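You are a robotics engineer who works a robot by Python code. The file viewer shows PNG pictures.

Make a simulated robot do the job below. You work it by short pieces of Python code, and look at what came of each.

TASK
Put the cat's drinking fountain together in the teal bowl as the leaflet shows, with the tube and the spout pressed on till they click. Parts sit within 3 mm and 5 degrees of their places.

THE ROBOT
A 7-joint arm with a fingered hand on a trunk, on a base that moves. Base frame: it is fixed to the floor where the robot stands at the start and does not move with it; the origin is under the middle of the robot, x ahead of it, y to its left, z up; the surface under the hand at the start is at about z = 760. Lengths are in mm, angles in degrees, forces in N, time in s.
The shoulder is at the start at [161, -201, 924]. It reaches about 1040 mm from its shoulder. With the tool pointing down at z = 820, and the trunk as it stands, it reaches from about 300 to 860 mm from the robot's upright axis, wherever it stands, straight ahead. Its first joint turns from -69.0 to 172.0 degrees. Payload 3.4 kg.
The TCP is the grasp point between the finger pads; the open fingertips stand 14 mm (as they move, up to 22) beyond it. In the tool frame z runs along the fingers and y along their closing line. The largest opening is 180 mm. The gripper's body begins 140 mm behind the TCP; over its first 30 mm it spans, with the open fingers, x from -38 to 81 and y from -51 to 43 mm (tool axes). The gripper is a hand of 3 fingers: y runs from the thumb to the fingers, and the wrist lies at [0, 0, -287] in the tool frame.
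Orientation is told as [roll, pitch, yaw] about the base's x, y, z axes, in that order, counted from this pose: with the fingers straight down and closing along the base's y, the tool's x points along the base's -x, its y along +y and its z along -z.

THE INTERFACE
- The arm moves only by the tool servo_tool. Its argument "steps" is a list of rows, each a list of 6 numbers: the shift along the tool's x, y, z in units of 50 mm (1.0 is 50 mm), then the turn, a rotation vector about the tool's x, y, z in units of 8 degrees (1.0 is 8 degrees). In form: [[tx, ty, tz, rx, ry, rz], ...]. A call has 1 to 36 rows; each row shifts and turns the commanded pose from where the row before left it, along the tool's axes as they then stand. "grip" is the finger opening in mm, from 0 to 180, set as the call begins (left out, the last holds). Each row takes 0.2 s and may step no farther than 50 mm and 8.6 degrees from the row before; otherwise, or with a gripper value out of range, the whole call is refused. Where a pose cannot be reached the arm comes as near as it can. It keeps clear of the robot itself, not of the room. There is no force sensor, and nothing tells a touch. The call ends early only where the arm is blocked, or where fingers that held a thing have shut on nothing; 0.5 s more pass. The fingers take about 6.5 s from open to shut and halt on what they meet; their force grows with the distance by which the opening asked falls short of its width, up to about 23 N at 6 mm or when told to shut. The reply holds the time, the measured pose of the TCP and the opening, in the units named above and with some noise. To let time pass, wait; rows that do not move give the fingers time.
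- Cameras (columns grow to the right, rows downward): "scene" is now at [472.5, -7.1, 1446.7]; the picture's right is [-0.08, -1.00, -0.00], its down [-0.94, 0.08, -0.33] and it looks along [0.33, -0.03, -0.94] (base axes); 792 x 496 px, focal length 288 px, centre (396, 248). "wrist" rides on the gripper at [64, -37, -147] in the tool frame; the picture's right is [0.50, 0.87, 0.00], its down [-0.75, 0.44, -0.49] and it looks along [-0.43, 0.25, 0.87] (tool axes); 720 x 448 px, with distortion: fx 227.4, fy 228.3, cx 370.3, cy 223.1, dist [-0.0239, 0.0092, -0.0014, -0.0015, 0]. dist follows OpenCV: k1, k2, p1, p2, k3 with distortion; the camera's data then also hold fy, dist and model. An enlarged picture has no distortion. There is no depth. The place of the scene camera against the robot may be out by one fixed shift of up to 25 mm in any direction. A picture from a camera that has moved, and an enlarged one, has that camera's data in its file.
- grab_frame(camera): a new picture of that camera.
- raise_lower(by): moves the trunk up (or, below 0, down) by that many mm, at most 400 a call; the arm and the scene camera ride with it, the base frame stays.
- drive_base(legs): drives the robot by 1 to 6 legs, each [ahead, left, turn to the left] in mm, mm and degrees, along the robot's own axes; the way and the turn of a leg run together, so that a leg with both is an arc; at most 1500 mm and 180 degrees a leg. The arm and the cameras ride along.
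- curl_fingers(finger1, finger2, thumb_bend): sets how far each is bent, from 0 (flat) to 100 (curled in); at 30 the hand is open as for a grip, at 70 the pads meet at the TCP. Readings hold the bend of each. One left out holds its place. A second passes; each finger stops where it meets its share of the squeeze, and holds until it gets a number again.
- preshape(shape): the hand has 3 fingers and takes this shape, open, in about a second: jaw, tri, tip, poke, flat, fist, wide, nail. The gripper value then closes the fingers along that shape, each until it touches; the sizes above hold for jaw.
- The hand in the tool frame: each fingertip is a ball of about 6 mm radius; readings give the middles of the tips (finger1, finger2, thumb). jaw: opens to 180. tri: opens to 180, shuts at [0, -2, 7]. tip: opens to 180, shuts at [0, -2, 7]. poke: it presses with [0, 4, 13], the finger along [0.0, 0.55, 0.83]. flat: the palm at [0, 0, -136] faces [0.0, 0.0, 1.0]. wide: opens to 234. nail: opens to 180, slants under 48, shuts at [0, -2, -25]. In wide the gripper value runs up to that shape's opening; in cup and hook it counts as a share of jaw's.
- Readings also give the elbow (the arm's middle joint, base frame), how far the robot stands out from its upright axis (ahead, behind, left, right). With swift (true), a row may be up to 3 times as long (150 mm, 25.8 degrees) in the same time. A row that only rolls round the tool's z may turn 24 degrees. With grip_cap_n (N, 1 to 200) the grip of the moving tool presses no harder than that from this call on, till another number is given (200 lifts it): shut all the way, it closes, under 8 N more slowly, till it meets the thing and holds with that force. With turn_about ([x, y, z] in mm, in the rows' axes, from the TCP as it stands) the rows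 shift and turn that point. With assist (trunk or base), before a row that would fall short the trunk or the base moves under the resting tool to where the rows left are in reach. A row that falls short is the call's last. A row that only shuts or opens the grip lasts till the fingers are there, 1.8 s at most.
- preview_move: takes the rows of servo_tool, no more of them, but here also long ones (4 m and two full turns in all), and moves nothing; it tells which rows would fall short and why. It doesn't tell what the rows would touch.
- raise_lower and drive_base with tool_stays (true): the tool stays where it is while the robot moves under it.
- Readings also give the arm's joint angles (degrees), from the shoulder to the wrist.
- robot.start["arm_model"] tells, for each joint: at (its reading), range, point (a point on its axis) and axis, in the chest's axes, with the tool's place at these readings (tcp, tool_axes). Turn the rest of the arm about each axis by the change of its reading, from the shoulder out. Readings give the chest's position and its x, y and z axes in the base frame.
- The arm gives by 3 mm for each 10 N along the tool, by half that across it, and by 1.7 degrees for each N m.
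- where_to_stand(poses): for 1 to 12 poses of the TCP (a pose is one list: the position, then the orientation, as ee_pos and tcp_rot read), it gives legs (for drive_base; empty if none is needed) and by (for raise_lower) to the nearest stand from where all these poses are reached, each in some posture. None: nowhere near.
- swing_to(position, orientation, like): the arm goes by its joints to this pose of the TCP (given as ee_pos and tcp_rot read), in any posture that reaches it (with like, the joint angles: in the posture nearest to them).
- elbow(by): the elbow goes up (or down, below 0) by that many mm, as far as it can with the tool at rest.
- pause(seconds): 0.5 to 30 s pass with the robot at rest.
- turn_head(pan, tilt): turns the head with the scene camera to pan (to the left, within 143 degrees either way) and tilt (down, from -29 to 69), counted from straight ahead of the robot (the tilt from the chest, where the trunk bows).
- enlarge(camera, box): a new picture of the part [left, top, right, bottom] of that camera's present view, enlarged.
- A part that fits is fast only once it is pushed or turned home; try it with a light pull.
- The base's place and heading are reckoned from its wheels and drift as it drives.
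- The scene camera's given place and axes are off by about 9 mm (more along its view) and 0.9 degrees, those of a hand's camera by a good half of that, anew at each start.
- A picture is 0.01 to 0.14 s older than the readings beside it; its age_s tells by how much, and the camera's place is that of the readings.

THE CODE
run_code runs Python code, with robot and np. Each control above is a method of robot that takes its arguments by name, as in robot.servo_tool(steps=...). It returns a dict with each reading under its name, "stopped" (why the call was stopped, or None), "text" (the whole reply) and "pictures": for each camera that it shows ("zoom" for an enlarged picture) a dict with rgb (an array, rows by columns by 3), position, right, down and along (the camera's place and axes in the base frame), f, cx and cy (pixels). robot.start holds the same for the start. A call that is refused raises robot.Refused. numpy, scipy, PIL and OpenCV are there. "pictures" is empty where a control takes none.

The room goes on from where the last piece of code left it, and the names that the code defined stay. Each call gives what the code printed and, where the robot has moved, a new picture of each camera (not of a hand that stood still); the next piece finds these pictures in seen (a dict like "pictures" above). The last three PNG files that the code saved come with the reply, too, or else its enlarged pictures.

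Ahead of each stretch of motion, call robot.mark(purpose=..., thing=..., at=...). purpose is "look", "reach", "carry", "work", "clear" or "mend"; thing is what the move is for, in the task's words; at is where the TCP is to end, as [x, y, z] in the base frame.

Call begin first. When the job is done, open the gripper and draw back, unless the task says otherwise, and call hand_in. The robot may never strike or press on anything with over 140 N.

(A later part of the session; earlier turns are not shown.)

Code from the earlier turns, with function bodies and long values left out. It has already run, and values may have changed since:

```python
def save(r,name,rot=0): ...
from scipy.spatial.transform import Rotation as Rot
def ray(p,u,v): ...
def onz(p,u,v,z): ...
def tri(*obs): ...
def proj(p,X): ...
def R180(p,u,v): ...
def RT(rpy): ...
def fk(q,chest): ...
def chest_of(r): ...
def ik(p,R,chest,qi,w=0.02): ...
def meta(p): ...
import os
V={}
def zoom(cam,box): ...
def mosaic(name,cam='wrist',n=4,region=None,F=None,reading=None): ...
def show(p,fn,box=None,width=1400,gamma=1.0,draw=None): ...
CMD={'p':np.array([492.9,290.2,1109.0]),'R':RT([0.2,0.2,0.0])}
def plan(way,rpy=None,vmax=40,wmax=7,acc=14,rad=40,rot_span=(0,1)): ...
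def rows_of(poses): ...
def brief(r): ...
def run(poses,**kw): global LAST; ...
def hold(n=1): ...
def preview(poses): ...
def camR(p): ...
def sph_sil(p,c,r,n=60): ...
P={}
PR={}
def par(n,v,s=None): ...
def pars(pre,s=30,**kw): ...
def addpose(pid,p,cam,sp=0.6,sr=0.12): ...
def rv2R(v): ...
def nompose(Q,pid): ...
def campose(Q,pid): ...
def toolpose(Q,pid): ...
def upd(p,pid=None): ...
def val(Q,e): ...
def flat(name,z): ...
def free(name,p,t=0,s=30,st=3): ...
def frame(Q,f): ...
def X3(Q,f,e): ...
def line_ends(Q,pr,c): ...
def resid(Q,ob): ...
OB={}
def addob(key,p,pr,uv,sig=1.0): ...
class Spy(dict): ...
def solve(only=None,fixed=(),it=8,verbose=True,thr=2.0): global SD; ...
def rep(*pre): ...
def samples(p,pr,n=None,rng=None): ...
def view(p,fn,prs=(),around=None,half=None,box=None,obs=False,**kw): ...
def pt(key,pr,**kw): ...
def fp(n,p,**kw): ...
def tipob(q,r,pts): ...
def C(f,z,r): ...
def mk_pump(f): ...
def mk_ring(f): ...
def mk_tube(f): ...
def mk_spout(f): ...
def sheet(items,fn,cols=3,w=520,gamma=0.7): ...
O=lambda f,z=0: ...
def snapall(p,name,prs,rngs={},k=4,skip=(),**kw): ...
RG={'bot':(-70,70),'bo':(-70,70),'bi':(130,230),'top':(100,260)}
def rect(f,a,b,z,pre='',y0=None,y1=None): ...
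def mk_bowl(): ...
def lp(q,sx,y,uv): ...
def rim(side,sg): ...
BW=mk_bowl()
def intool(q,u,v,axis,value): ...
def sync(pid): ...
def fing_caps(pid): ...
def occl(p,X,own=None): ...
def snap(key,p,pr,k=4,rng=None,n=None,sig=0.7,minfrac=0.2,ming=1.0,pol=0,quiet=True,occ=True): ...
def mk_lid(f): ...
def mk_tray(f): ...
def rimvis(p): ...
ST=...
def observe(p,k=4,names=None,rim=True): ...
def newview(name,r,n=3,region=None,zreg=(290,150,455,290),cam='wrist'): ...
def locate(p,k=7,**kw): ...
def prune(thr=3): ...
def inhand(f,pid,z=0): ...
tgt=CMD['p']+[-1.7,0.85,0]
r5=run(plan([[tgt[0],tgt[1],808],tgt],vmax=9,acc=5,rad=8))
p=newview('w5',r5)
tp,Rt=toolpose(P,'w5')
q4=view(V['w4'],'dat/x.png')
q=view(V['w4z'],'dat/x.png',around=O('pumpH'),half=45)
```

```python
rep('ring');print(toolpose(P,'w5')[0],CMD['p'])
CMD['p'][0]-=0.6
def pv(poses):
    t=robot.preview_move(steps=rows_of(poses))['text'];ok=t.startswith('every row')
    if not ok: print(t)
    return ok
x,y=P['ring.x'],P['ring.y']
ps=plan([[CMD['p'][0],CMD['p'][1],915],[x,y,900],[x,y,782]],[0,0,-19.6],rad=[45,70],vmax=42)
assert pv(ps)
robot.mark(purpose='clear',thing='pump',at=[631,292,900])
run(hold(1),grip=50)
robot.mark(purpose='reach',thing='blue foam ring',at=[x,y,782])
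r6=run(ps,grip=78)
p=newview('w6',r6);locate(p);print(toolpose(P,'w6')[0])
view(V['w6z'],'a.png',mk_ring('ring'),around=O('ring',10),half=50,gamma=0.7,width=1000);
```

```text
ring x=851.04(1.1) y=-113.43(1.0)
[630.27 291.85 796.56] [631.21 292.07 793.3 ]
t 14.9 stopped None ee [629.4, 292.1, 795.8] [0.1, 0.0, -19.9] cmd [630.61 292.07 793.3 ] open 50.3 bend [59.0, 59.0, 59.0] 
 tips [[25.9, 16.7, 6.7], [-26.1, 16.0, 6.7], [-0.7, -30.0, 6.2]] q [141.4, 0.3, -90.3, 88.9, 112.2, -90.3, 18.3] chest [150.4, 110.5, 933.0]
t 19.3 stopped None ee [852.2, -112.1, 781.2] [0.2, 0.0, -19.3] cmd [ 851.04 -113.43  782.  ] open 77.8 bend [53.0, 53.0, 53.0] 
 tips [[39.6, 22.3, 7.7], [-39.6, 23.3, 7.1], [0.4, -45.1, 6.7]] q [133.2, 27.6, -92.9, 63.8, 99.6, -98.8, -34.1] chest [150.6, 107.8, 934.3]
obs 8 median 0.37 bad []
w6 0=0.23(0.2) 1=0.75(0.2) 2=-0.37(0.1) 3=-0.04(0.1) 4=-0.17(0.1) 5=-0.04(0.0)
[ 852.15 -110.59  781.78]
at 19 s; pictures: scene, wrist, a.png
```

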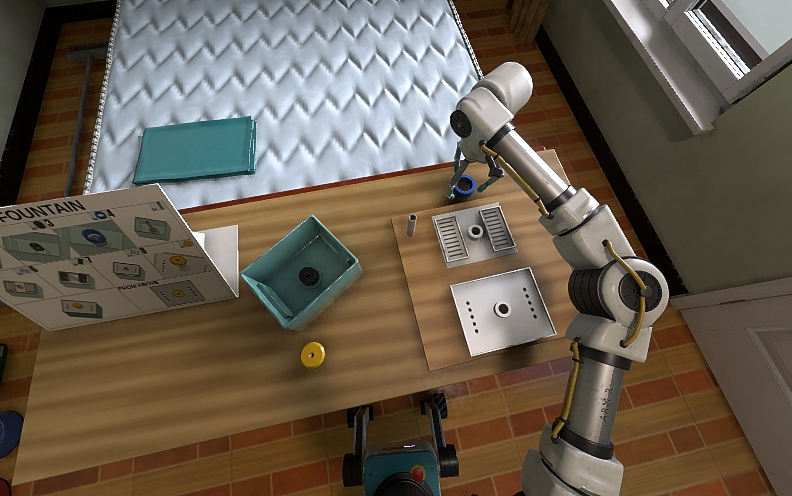

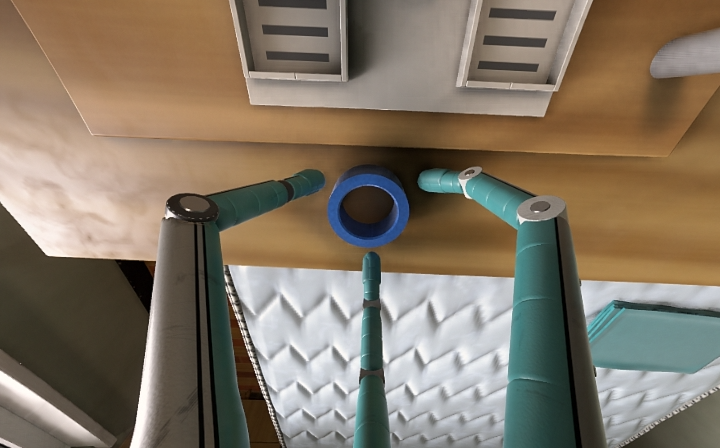

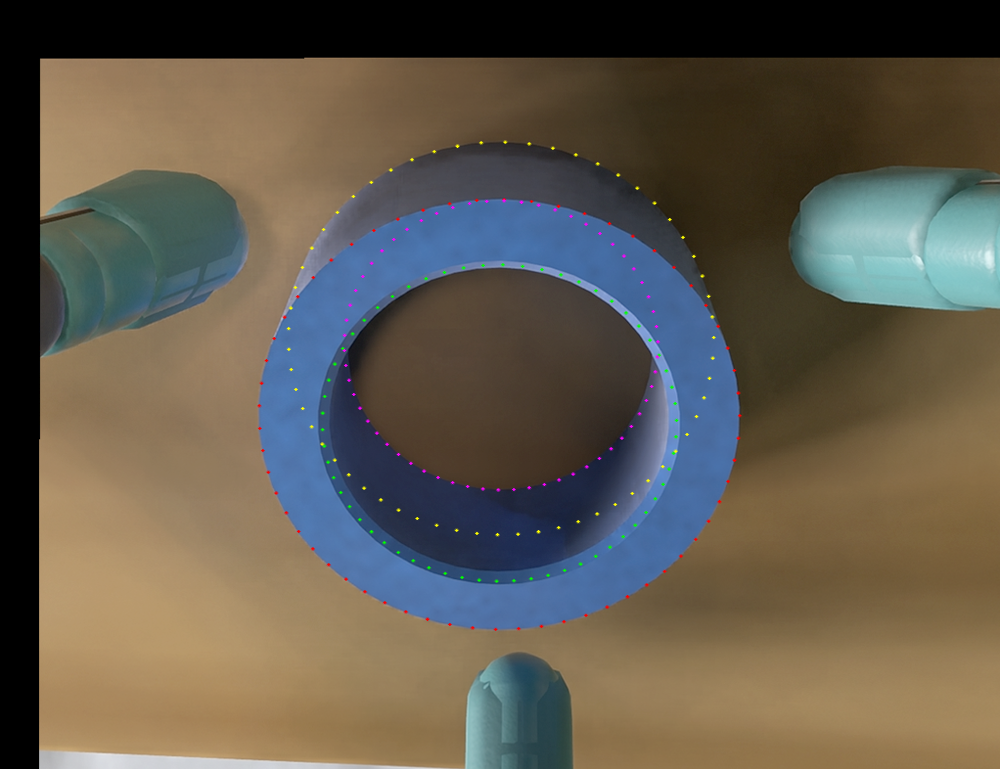

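```python
par('Ri.rc',21.9,1)
def mk_ring(f): return {'to':C(f,'Ri.h','Ri.ro'),'tc':C(f,'Ri.h','Ri.rc'),'bo':C(f,0,'Ri.ro'),'bi':C(f,1.3,'Ri.ri')}
for k in list(OB):
    if k[1]=='ring.bi': OB[k]['pr']=mk_ring('ring')['bi']
solve(verbose=False)
snapall(V['w6z'],'ring',mk_ring('ring'),RG,k=4);solve();rep('Ri','ring')
del ST['ring']
sync('w6')
r=run(plan([[P['ring.x'],P['ring.y'],781.8]],vmax=3,acc=2.5)+hold(2),grip=48,grip_cap_n=10)
```

```text
obs 297 median 0.3 bad [(('w2', 't--'), 2.1), (('w2', 'ledge-B.ly'), 2.3), (('w2', 'ledge-B.bi'), 2.3), (('s1', 'tray.oy-'), 2.2), (('s2', 'tray.oy-'), 2.2), (('w4', 'bowl.l'), 2.1), (('w1', 'bowl.lb'), 2.2)]
Ri ro=28.93(0.1) ri=20.50(0.1) h=23.86(0.1) rc=21.81(0.1)
ring x=850.74(0.7) y=-113.91(0.6)
sync [ 0.76  2.42 -0.22] [ 0.09 -0.02  0.3 ]
t 20.4 stopped None ee [853.5, -111.6, 781.6] [0.2, 0.0, -19.3] cmd [ 851.8  -111.01  781.78] open 54.4 bend [59.0, 58.0, 58.0] 
 tips [[28.7, 15.9, 7.4], [-28.8, 16.7, 7.1], [-0.7, -31.3, 6.5]] q [133.2, 27.7, -92.7, 63.9, 99.6, -99.0, -34.0] chest [150.6, 107.8, 934.3]
at 20 s; pictures: scene, wrist
```

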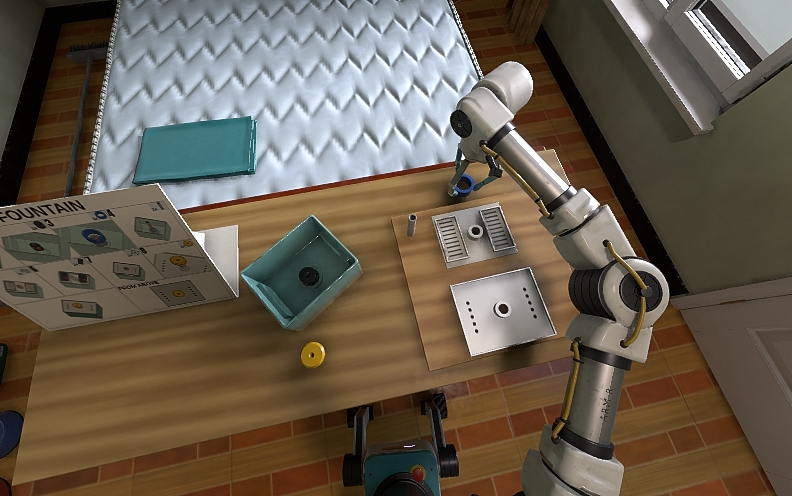

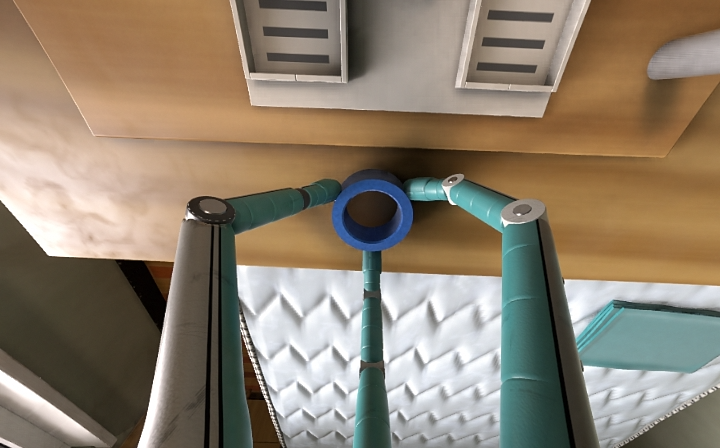

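```python
def stay(ps,n): return ps+[ps[-1]]*n
x,y=P['pumpS.x'],P['pumpS.y']
robot.mark(purpose='carry',thing='blue foam ring',at=[x,y,794.5])
r7=run(plan([[852,-111,925],[x,y+1.5,920],[x,y+1.5,829]],[0,0,-19.6],rad=[80,40],vmax=40))
p=newview('w7',r7);locate(p);print(toolpose(P,'w7')[0])
tp,Rt=toolpose(P,'w7');free('ringH',tp+Rt@[0,.3,21],st=1.5)
snapall(V['w7z'],'ringH',mk_ring('ringH'),{'bo':(-45,45)},k=10,skip=['bi'],occ=False);solve(only=['ringH'])
snapall(V['w7z'],'ringH',mk_ring('ringH'),{'bo':(-45,45)},k=3,skip=['bi'],occ=False);solve(only=['ringH']);rep('ringH','pumpS');inhand('ringH','w7')
view(V['w7z'],'a.png',list(mk_ring('ringH').values())+list(mk_pump('pumpS').values()),around=O('ringH',10),half=45,gamma=0.6,width=1200);
```

```text
t 24.8 stopped None ee [632.1, 292.0, 831.4] [0.2, 0.0, -19.3] cmd [630.84 293.2  829.  ] open 53.9 bend [59.0, 58.0, 58.0] 
 tips [[27.6, 16.3, 6.8], [-29.7, 16.8, 6.5], [0.0, -31.9, 6.7]] q [145.5, -0.4, -89.8, 85.3, 116.1, -91.9, 15.5] chest [150.2, 110.3, 931.9]
obs 13 median 0.35 bad []
w7 0=0.58(0.2) 1=-0.62(0.1) 2=-0.05(0.2) 3=0.01(0.0) 4=-0.06(0.1) 5=0.05(0.0)
[631.74 293.22 831.42]
Traceback (most recent call last):
  File "code29", line 8, in <module>
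    snapall(V['w7z'],'ringH',mk_ring('ringH'),{'bo':(-45,45)},k=10,skip=['bi'],occ=False);solve(only=['ringH'])
                                                                                          ~~~~~^^^^^^^^^^^^^^^^
  File "code17", line 97, in solve
    if i>3 and np.abs(d).max()<0.01: break
               ~~~~~~~~~~~~~^^
ValueError: zero-size array to reduction operation maximum which has no identity
at 25 s; pictures: scene, wrist, 198_zoom.png, 199_zoom.png, 200_zoom.png
```

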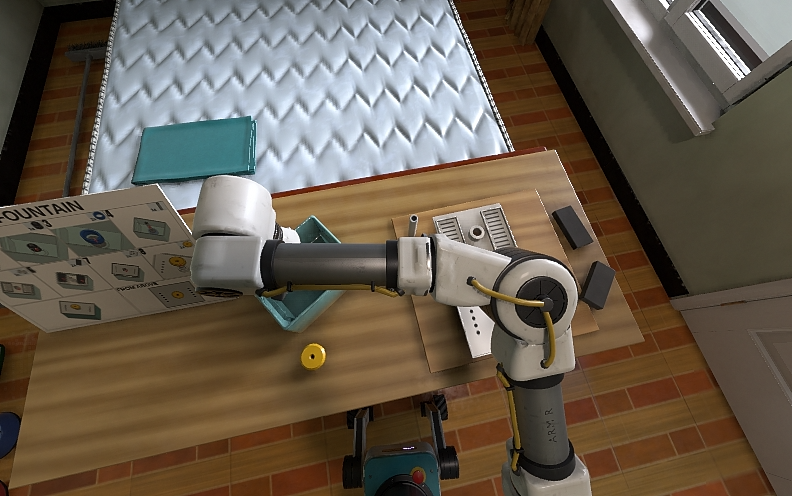

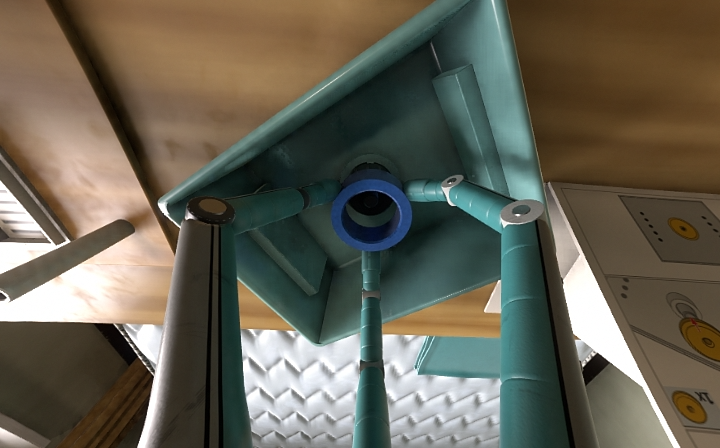

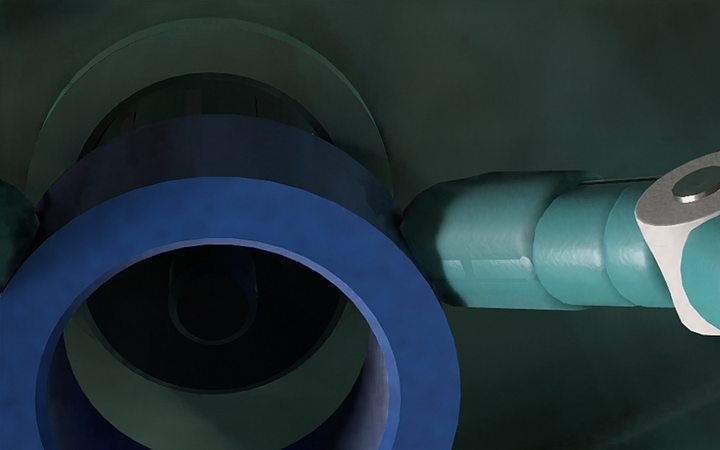

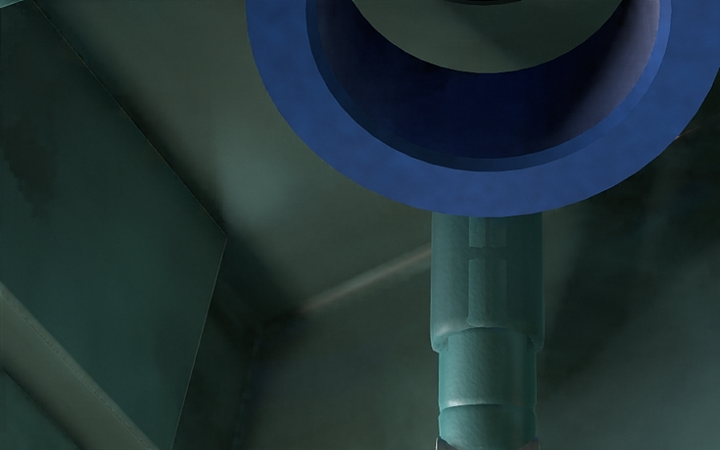

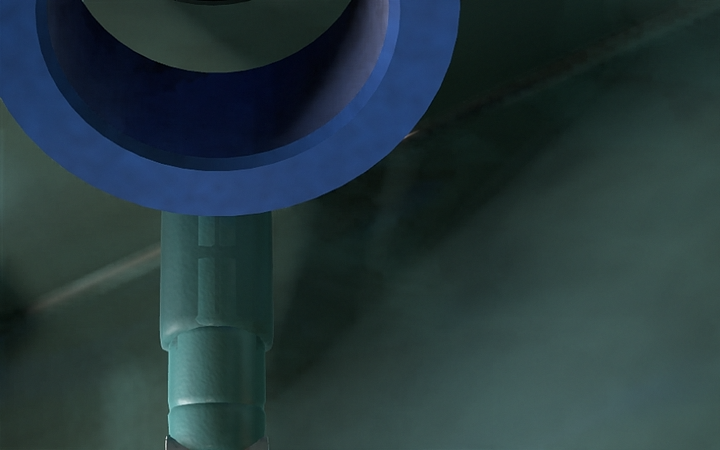

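```python
def fitobj(p,f,prs,rg={},ks=(25,8,3),skip=(),first=None):
    for i,k in enumerate(ks):
        snapall(p,f,prs if (i or not first) else {n:prs[n] for n in first},rg,k=k,skip=skip,occ=False);solve(only=[f+'.'],verbose=k==ks[-1])
    rep(f)
fitobj(V['w7z'],'ringH',mk_ring('ringH'),{'bo':(-45,45),'bi':(120,240)},ks=(30,8,3),first=['to']);inhand('ringH','w7');rep('pumpS')
view(V['w7z'],'a.png',list(mk_ring('ringH').values())+list(mk_pump('pumpS').values())+[BW['so']],around=O('ringH',10),half=45,gamma=0.5,width=1200);
```

```text
obs 4 median 0.2 bad []
ringH x=633.44(0.1) y=293.19(0.1) z=810.79(0.1) t=0.00(30.0) rx=-0.06(0.2) ry=0.19(0.1)
ringH in hand [-1.64  0.46 20.63] axis [-0.11  0.32]
pumpS x=630.84 y=291.70 z=768.85 t=0.00 rx=0.18 ry=-0.11
at 25 s; pictures: a.png
```

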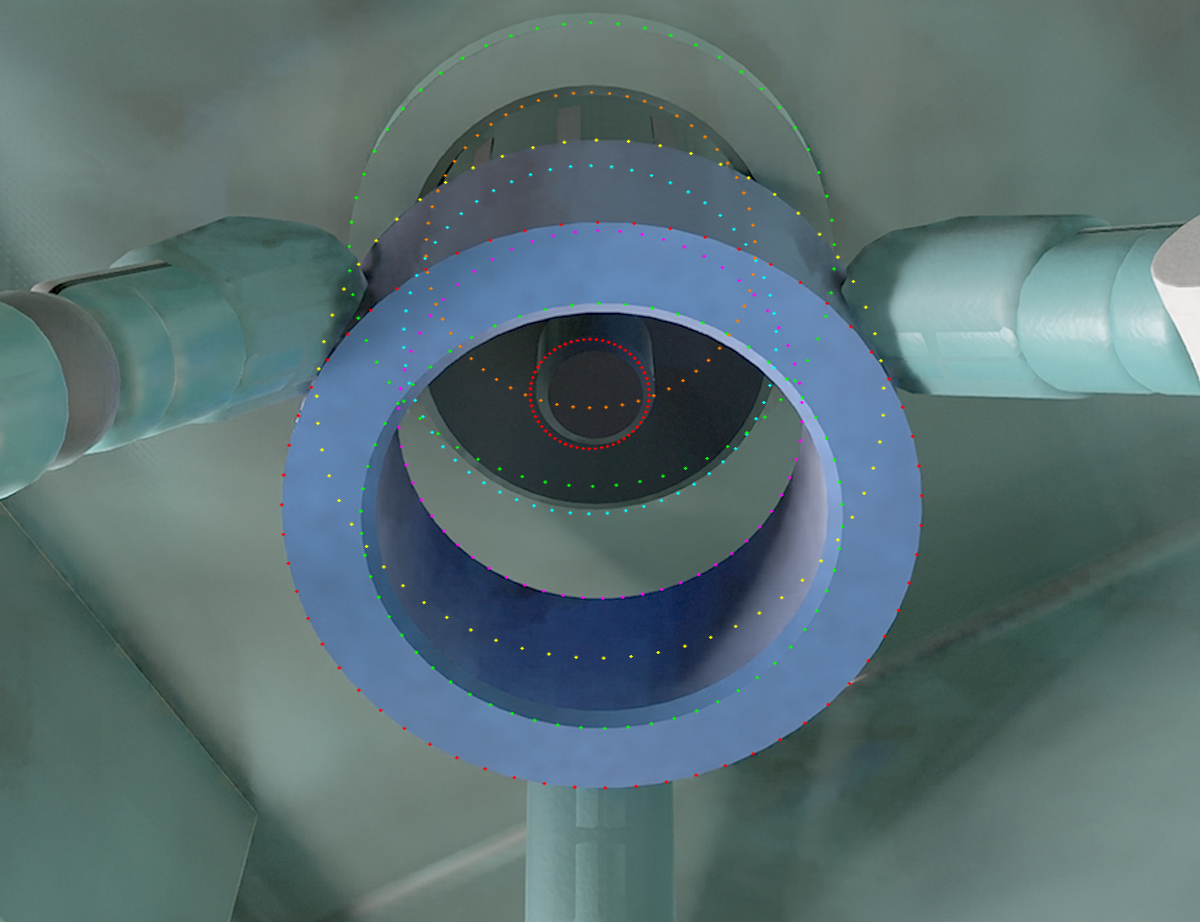

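```python
pars('pump2',x=630.4,y=292.1);flat('pump2','tab.z B.fl')
fitobj(V['w7z'],'pump2',mk_pump('pump2'),{'top':(115,245),'nub':(80,280)},ks=(6,3),skip=['bot'])
sync('w7')
d=O('pump2')-O('ringH');print(d)
assert np.linalg.norm(d[:2])<4.5
tgt=CMD['p']+[d[0],d[1],P['tab.z']+13-P['ringH.z']-0.8]
r8=run(plan([[tgt[0],tgt[1],825],tgt],vmax=8,acc=3.5,rad=3))
p=newview('w8',r8);locate(p);print(toolpose(P,'w8')[0])
tp,Rt=toolpose(P,'w8');free('ringS',tp+Rt@[-1.6,.4,20.6],st=1.5)
fitobj(V['w8z'],'ringS',mk_ring('ringS'),{'bo':(-45,45)},first=['to'],skip=['bi','bo']);inhand('ringS','w8')
view(V['w8z'],'a.png',list(mk_ring('ringS').values())[:2]+list(mk_pump('pump2').values())[2:]+[BW['so']],around=O('ringS',10),half=45,gamma=0.5,width=1000);
```

```text
obs 2 median 0.02 bad []
pump2 x=630.20(0.0) y=292.04(0.0)
sync [0.89 0.02 2.42] [ 0.2  -0.02  0.3 ]
[ -3.24  -1.15 -42.03]
t 26.5 stopped None ee [627.2, 291.4, 794.5] [0.3, -0.1, -19.3] cmd [628.5  292.07 793.5 ] open 53.9 bend [59.0, 58.0, 58.0] 
 tips [[27.3, 14.6, 7.0], [-29.5, 17.3, 6.4], [0.0, -31.9, 6.7]] q [143.1, 0.4, -92.2, 89.4, 113.9, -88.3, 17.5] chest [149.1, 110.0, 932.2]
obs 11 median 0.28 bad []
w8 0=0.47(0.2) 1=0.06(0.2) 2=-0.72(0.1) 3=-0.03(0.0) 4=0.24(0.1) 5=0.26(0.0)
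[627.32 291.82 795.07]
obs 2 median 0.05 bad []
ringS x=628.91(0.2) y=291.40(0.1) z=774.67(0.3) t=0.00(30.0) rx=0.17(0.3) ry=0.01(0.3)
ringS in hand [-1.68  0.06 20.4 ] axis [0.05 0.02]
at 27 s; pictures: scene, wrist, a.png
```

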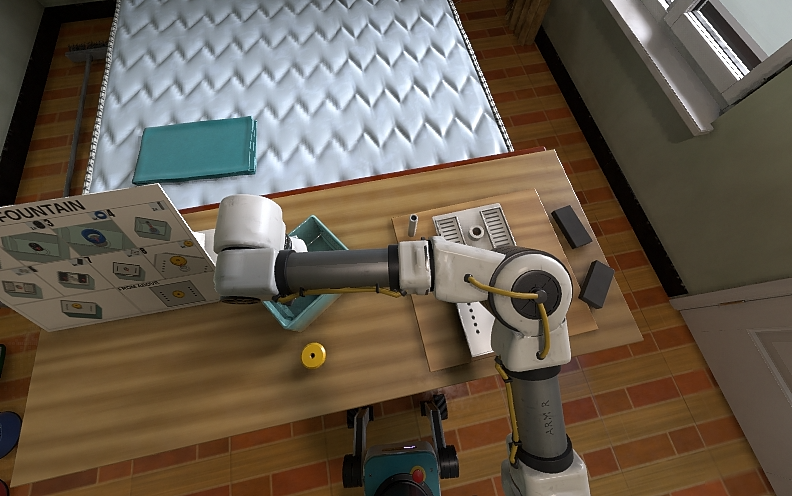

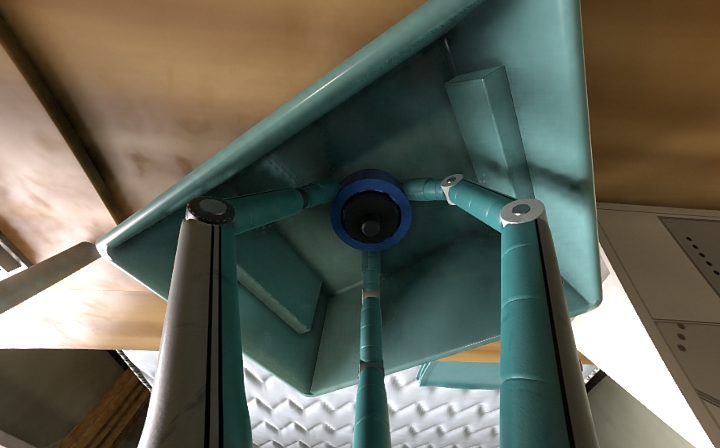

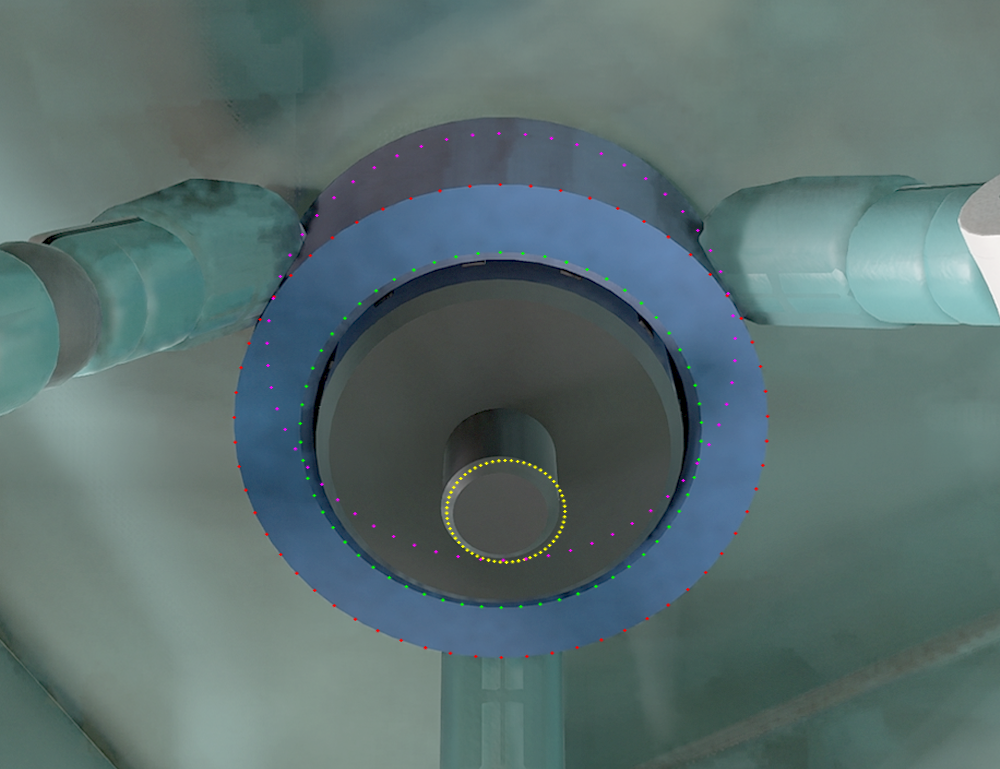

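```python
rep('tube')
x,y=P['tube.x'],P['tube.y']
CMD['p'][0]-=0.5
robot.mark(purpose='clear',thing='blue foam ring',at=[628,292,900])
run(hold(1),grip=68)
robot.mark(purpose='reach',thing='tube',at=[x,y,832])
r9=run(plan([[CMD['p'][0],CMD['p'][1],918],[x,y-1,912],[x,y-1,885]],[0,0,-19.6],rad=[45,30],vmax=40))
p=newview('w9',r9);locate(p);snapall(V['w9z'],'tubez',{k:v for k,v in mk_tube('tube').items() if k!='ti'},dict(RG,to=(100,260)),k=5)
solve();rep('tube','Tu','tray','T','wrist');print(toolpose(P,'w9')[0])
view(V['w9z'],'a.png',mk_tube('tube'),around=O('tube',60),half=35,gamma=0.8,width=1000);
```

```text
tube x=727.86 y=41.45
t 27.7 stopped None ee [627.2, 291.0, 793.2] [0.2, 0.0, -19.3] cmd [628.   292.07 793.5 ] open 68.6 bend [55.0, 55.0, 55.0] 
 tips [[34.9, 19.5, 6.8], [-35.7, 19.5, 6.2], [-0.1, -40.1, 7.6]] q [143.0, 0.5, -92.3, 89.6, 113.9, -88.2, 17.5] chest [149.1, 110.1, 932.0]
t 30.8 stopped None ee [726.5, 38.7, 884.0] [0.0, -0.2, -19.8] cmd [727.86  40.45 885.  ] open 68.4 bend [55.0, 55.0, 55.0] 
 tips [[34.4, 20.2, 7.3], [-35.7, 19.5, 6.2], [-0.1, -40.1, 7.6]] q [144.9, 25.3, -89.2, 87.2, 113.0, -102.9, -5.7] chest [150.3, 109.6, 932.6]
obs 13 median 0.72 bad [(('w9', 'tray.oy+'), 3.9)]
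w9 0=-0.11(0.2) 1=0.41(0.1) 2=-1.01(0.1) 3=-0.00(0.0) 4=0.12(0.1) 5=-0.03(0.0)
obs 346 median 0.3 bad [(('w2', 't--'), 2.0), (('w2', 'ledge-B.ly'), 2.4), (('w2', 'ledge-B.bi'), 2.4), (('s1', 'tray.oy-'), 2.2), (('s2', 'tray.oy-'), 2.3), (('w1', 'bowl.lb'), 2.4), (('w9', 'tray.oy+'), 3.6)]
tube x=728.01(0.5) y=41.45(0.4)
Tu r=9.46(0.0) h=93.16(0.2) ri=6.50
tray x=712.03(0.6) y=-117.69(0.5) t=8.72(0.1)
T a=71.80(0.1) b=91.94(0.1) h=4.25(0.1) hh=23.68(0.2) ro=18.04(0.1) ri=10.64(0.1)
wrist 0=-1.02(0.3) 1=-0.84(0.3) 2=-0.00(0.7) 3=0.32(0.0) 4=-0.05(0.1) 5=-0.11(0.1)
[726.5   40.5  884.66]
at 31 s; pictures: scene, wrist, a.png
```

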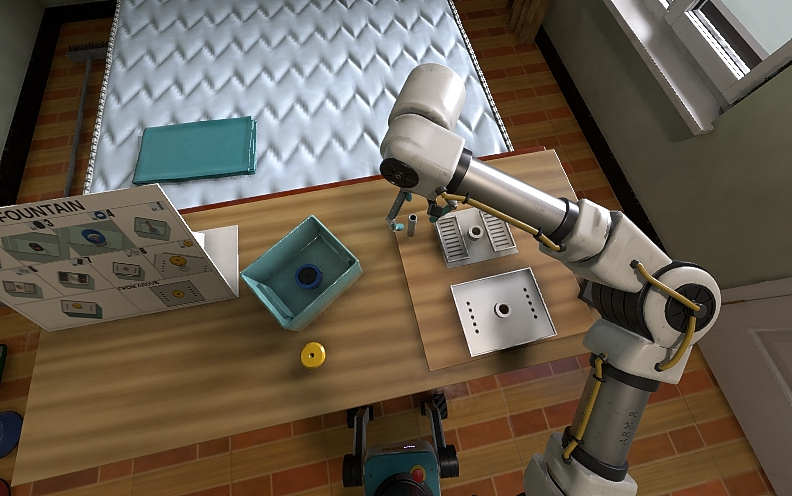

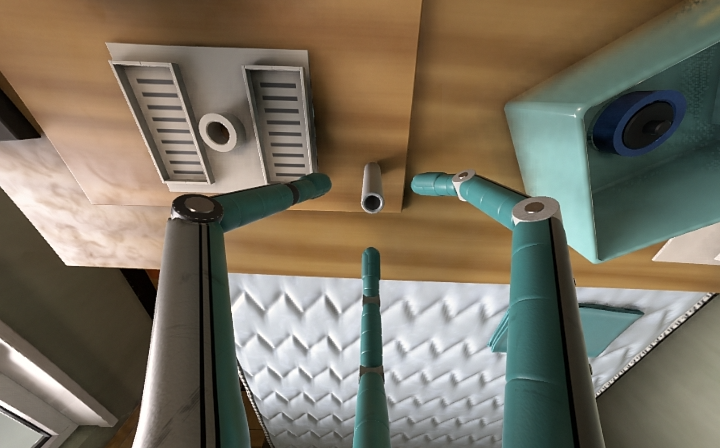

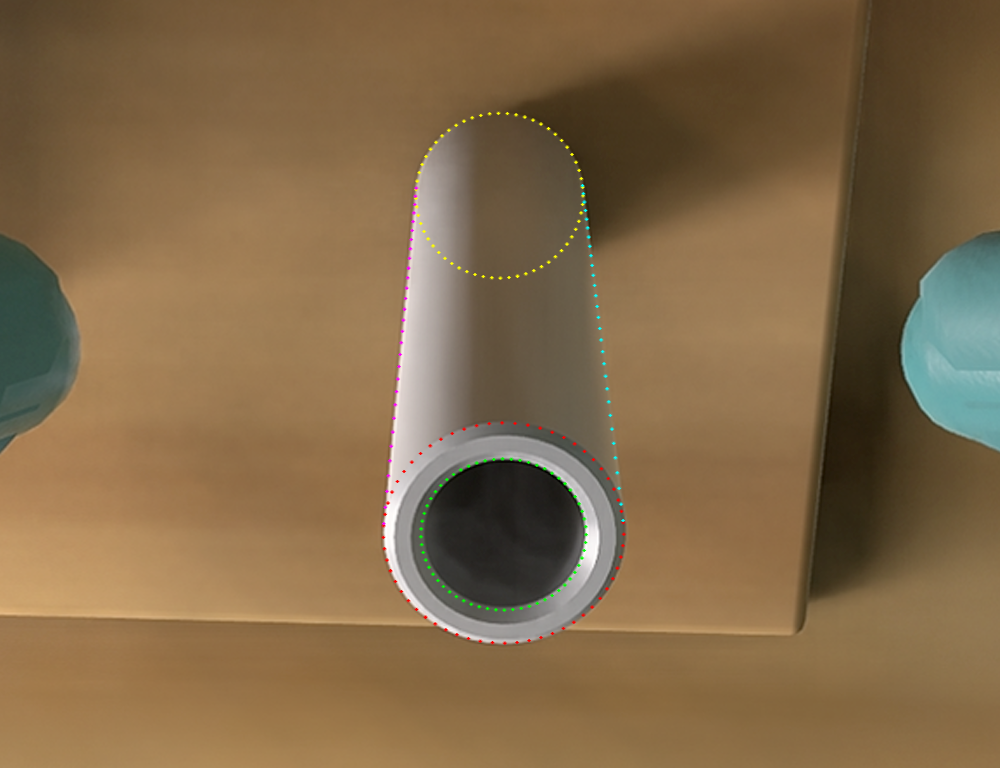

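```python
prune();del ST['tube']
sync('w9')
run(plan([[728.1,41.3,862],[728.1,41.3,832]],[0,0,-19.6],vmax=12,acc=7,rad=15),grip=30)
r10=run(hold(1),grip=8,grip_cap_n=200)
p=newview('w10',r10);locate(p);print(toolpose(P,'w10')[0])
P['Tu.ri']=6.3
free('tubeG',O('tube'),st=2);PR['tubeG.z']=(P['tubeG.z'],1.0)
TG={'bo':(-70,70)}
fitobj(V['w10z'],'tubeG',mk_tube('tubeG'),TG,ks=(14,5,3),first=['s1','s2','ti']);inhand('tubeG','w10',57)
view(V['w10z'],'a.png',mk_tube('tubeG'),around=O('tubeG',60),half=35,gamma=0.8,width=1000);
```

```text
sync [-1.35  0.05 -0.34] [-0.14 -0.05 -0.18]
t 32.5 stopped None ee [727.1, 38.5, 831.4] [0.0, -0.2, -19.8] cmd [728.1  41.3 832. ] open 30.1 bend [64.0, 63.0, 64.0] 
 tips [[18.2, 9.7, 7.0], [-18.1, 10.3, 7.3], [-0.8, -21.4, 6.8]] q [142.1, 27.3, -91.6, 92.4, 110.5, -98.2, -4.1] chest [151.2, 108.1, 930.6]
t 34.1 stopped None ee [727.2, 38.8, 831.1] [0.0, -0.2, -19.8] cmd [728.1  41.3 832. ] open 18.0 bend [67.0, 67.0, 66.0] 
 tips [[10.3, 8.0, 6.3], [-12.3, 5.6, 5.9], [-0.1, -11.3, 5.6]] q [142.1, 27.2, -91.7, 92.3, 110.5, -98.1, -4.1] chest [151.2, 108.1, 930.6]
obs 7 median 0.38 bad [(('w10', 'tray.oy+'), 4.3), (('w10', 'tray.ho'), 2.5)]
w10 0=-0.14(0.3) 1=-0.47(0.3) 2=-0.23(0.1) 3=0.03(0.1) 4=0.07(0.1) 5=0.05(0.0)
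[727.49  40.69 831.4 ]
obs 3 median 0.31 bad []
tubeG x=727.01(0.3) y=39.02(0.1) z=768.49(0.9) t=0.00(30.0) rx=-2.91(0.1) ry=1.68(0.4)
tubeG in hand [-0.71  1.57  6.01] axis [-0.67  3.22]
at 34 s; pictures: scene, wrist, a.png
```

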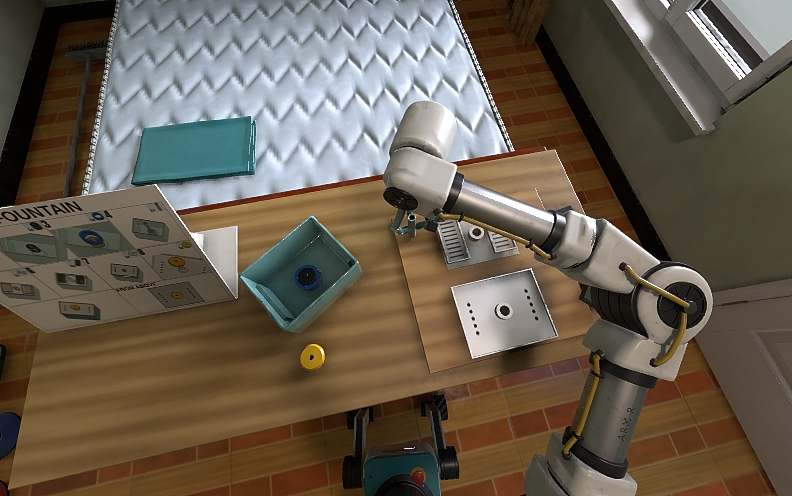

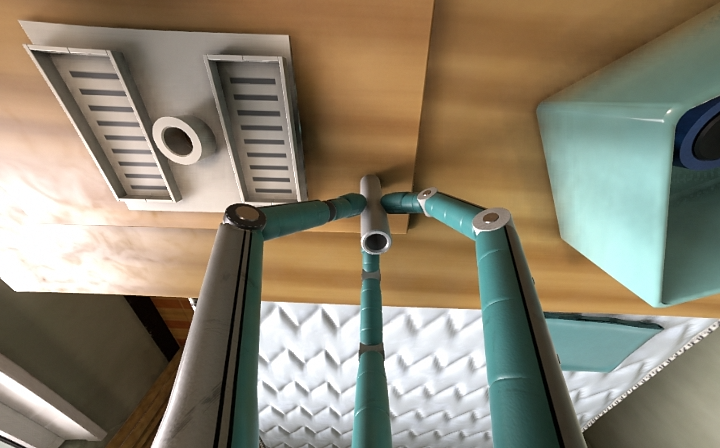

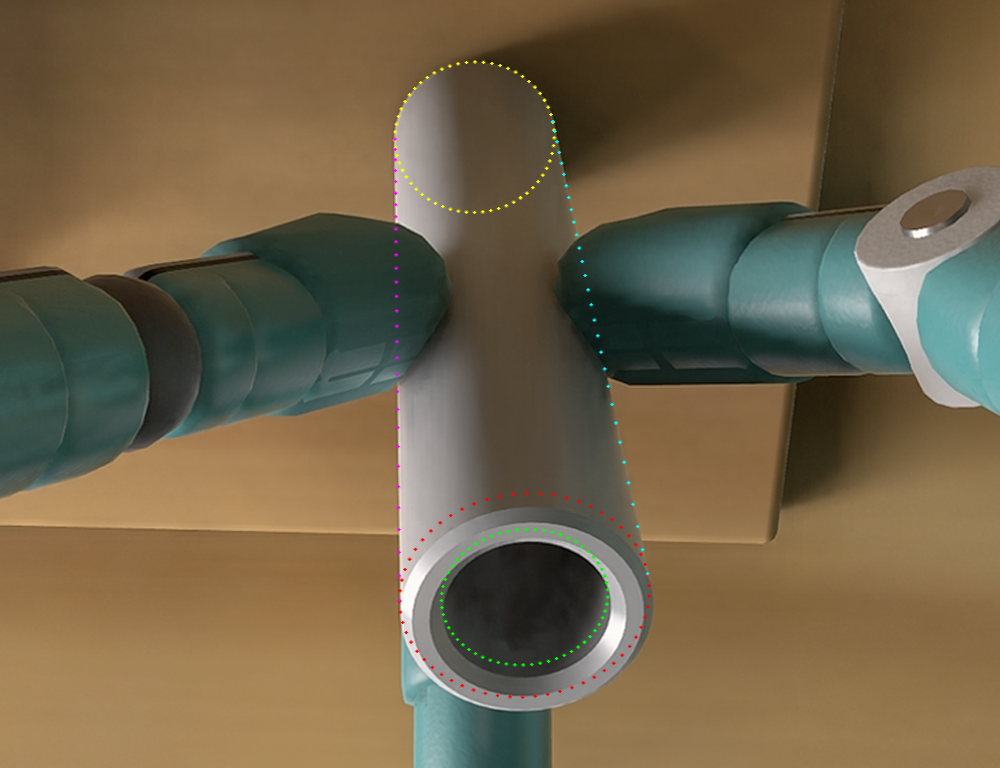

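```python
P['tubeG.ry']+=0.6
fitobj(V['w10z'],'tubeG',mk_tube('tubeG'),TG,ks=(8,4,3));a,Rh=inhand('tubeG','w10',0)
view(V['w10z'],'a.png',mk_tube('tubeG'),around=O('tubeG',60),half=35,gamma=0.8,width=700);
```

```text
obs 5 median 0.68 bad []
tubeG x=726.55(0.1) y=38.94(0.1) z=770.01(0.3) t=-0.00(30.0) rx=-3.07(0.0) ry=2.07(0.1)
tubeG in hand [ 0.37 -1.88 61.39] axis [-0.98  3.5 ]
at 34 s; pictures: a.png
```

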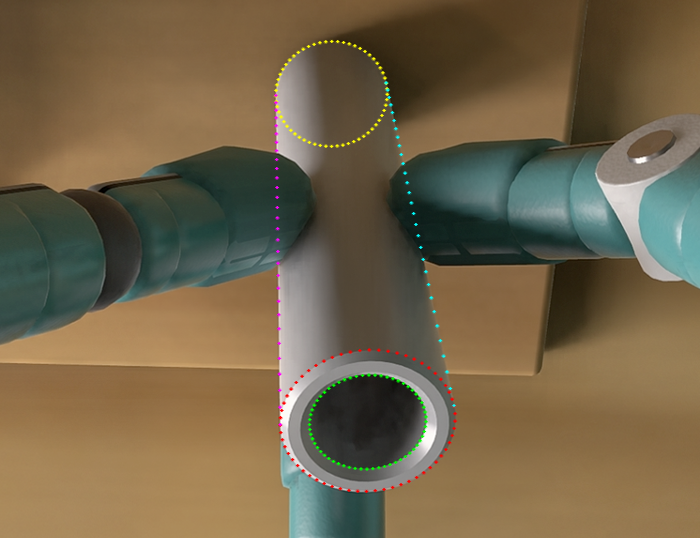

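```python
def goal(f,pid,pos,yaw=None,z=0):
    """tool pose that puts frame f (its axis point at height z) at pos, upright (and with given yaw)"""
    tp,Rt=toolpose(P,pid);o,R=frame(P,f);o=o+R[:,2]*z
    if yaw is None:
        ax=np.cross(R[:,2],[0,0,1]);s=np.linalg.norm(ax);A=Rot.from_rotvec(ax/max(s,1e-12)*np.arcsin(s)).as_matrix()
    else: A=rv2R([0,0,yaw])@R.T
    return np.array(pos)+A@(tp-o),A@Rt
def carryover(f,pid,f2,pid2,**kw):
    tp,Rt=toolpose(P,pid);o,R=frame(P,f);tp2,Rt2=toolpose(P,pid2);A=Rt2@Rt.T;R2=A@R
    ax=np.cross([0,0,1],R2[:,2]);rv=np.degrees(ax);Rz=rv2R(rv).T@R2
    free(f2,tp2+A@(o-tp),t=np.degrees(np.arctan2(Rz[1,0],Rz[0,0])),**kw);par(f2+'.rx',rv[0],kw.get('st',3));par(f2+'.ry',rv[1],kw.get('st',3))
sync('w10')
g,Rg=goal('tubeG','w10',[630,291.8,821]);print(g)
robot.mark(purpose='carry',thing='tube',at=[g[0],g[1],g[2]-20])
r11=run(plan([[CMD['p'][0],CMD['p'][1],957],[g[0],g[1],955],g],Rg,rad=[85,35],vmax=36,rot_span=(0.15,0.85)))
p=newview('w11',r11,zreg=(312,140,432,275));locate(p);print(toolpose(P,'w11')[0])
carryover('tubeG','w10','tubeH','w11')
fitobj(V['w11z'],'tubeH',mk_tube('tubeH'),TG,ks=(14,5,3));inhand('tubeH','w11',0)
pars('pump3',x=630.2,y=291.8);flat('pump3','tab.z B.fl');pars('ring3',x=629.5,y=291.6);flat('ring3','tab.z B.sh')
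view(V['w11z'],'a.png',list(mk_tube('tubeH').values())+list(mk_pump('pump3').values()),around=O('tubeH',25),half=45,gamma=0.55,width=1200);
```

```text
sync [-0.61 -0.61 -0.6 ] [-0.1  -0.04 -0.17]
[628.72 290.27 882.38]
t 37.4 stopped None ee [628.4, 290.1, 883.5] [3.7, -0.8, -19.9] cmd [628.72 290.27 882.38] open 18.0 bend [67.0, 67.0, 66.0] 
 tips [[10.7, 7.4, 6.3], [-11.3, 6.6, 6.2], [-0.1, -11.3, 5.6]] q [149.0, 1.6, -87.2, 85.4, 117.9, -92.3, 15.7] chest [150.2, 108.9, 933.0]
obs 11 median 0.51 bad []
w11 0=-0.03(0.3) 1=-0.79(0.2) 2=-0.17(0.2) 3=-0.04(0.0) 4=0.08(0.1) 5=0.03(0.0)
[629.22 291.03 883.52]
obs 5 median 0.37 bad []
tubeH x=630.49(0.1) y=292.99(0.1) z=822.48(0.3) t=-0.01(30.0) rx=0.50(0.0) ry=-0.53(0.1)
tubeH in hand [ 0.17 -1.61 61.06] axis [-0.34  2.99]
at 37 s; pictures: scene, wrist, a.png
```

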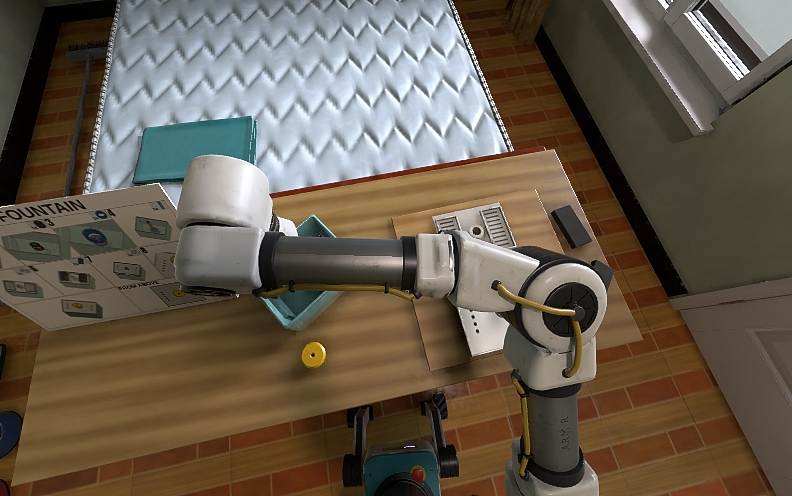

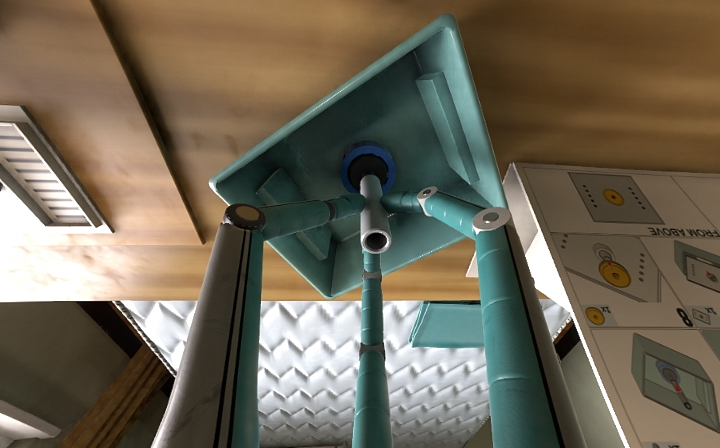

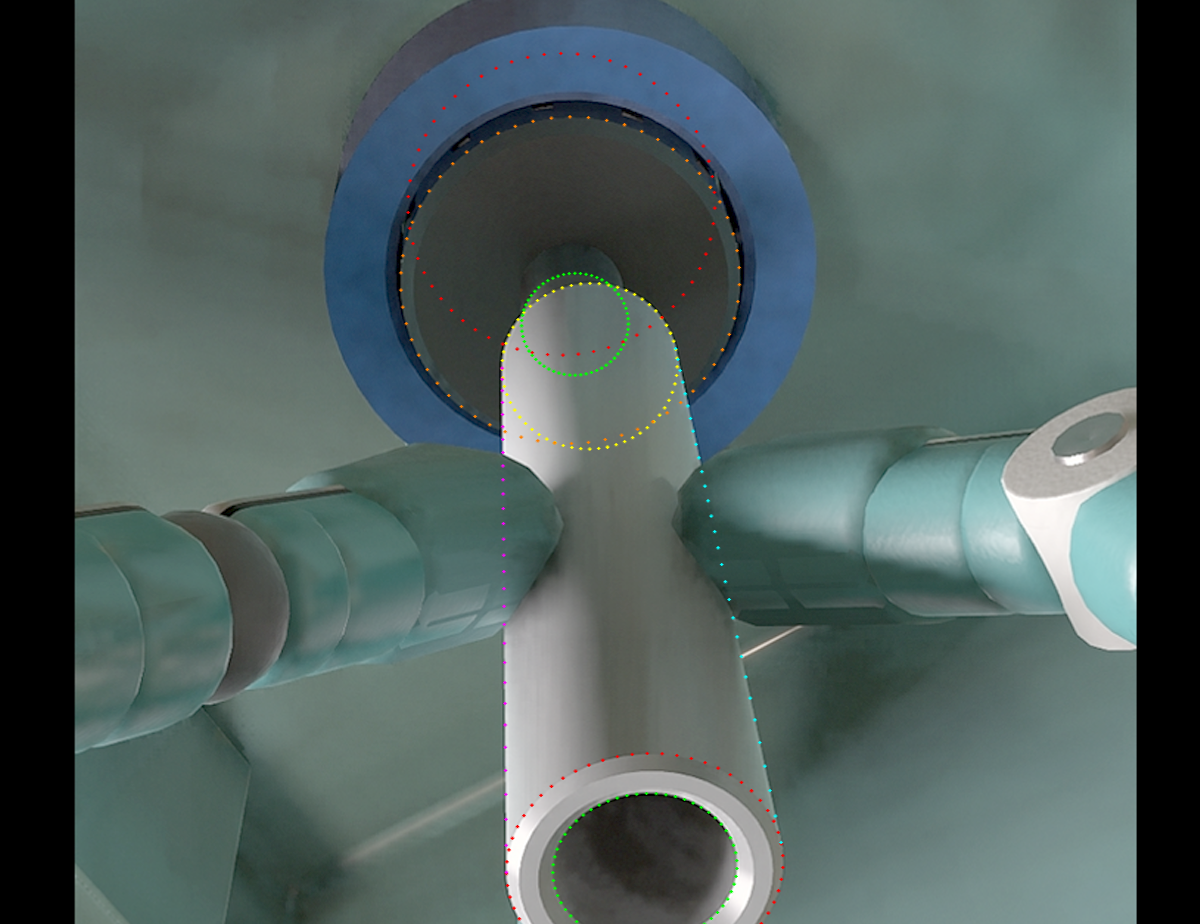

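```python
fitobj(V['w11z'],'pump3',mk_pump('pump3'),{'top':(-120,120)},ks=(3,2),skip=['bot','nub'])
fitobj(V['w11z'],'ring3',mk_ring('ring3'),{'to':(-120,120),'tc':(-120,120),'bo':(-60,60)},ks=(6,3),skip=['bi'])
sync('w11')
g,Rg=goal('tubeH','w11',[P['pump3.x']+0.5,P['pump3.y'],801]);print(g)
assert np.linalg.norm((g-CMD['p'])[:2])<3
robot.mark(purpose='work',thing='tube',at=[g[0],g[1],g[2]])
r12=run(plan([[g[0],g[1],g[2]+15],g],Rg,vmax=5,acc=3,rad=3,rot_span=(0,.5)))
p=newview('w12',r12,zreg=(312,140,432,275));locate(p);print(toolpose(P,'w12')[0])
carryover('tubeH','w11','tubeI','w12')
fitobj(V['w12z'],'tubeI',mk_tube('tubeI'),TG,ks=(14,5,3));inhand('tubeI','w12',0)
view(V['w12z'],'a.png',list(mk_tube('tubeI').values())+list(mk_pump('pump3').values())[:1],around=O('tubeI',45),half=45,gamma=0.55,width=1200);
```

```text
obs 1 median 0.34 bad []
pump3 x=630.27(0.1) y=291.83(0.1)
obs 3 median 0.7 bad []
ring3 x=629.40(0.0) y=291.74(0.0)
sync [0.49 0.76 1.14] [ 0.24  0.25 -0.01]
[630.06 290.41 862.06]
t 39.1 stopped None ee [629.5, 289.2, 862.3] [3.3, -0.4, -19.9] cmd [630.06 290.41 862.06] open 18.0 bend [67.0, 67.0, 66.0] 
 tips [[10.7, 7.4, 6.3], [-11.3, 6.6, 6.2], [-0.1, -11.3, 5.6]] q [147.3, 1.9, -88.0, 86.8, 116.9, -91.3, 16.3] chest [150.2, 108.9, 933.0]
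obs 11 median 0.67 bad []
w12 0=0.11(0.3) 1=0.29(0.2) 2=0.27(0.2) 3=0.03(0.0) 4=0.06(0.1) 5=0.04(0.0)
[629.1  289.71 863.52]
obs 5 median 0.37 bad []
tubeI x=630.14(0.1) y=291.75(0.1) z=802.47(0.3) t=-0.02(30.0) rx=0.84(0.0) ry=-0.54(0.1)
tubeI in hand [-0.1  -1.08 61.09] axis [0.04 2.17]
at 39 s; pictures: scene, wrist, a.png
```

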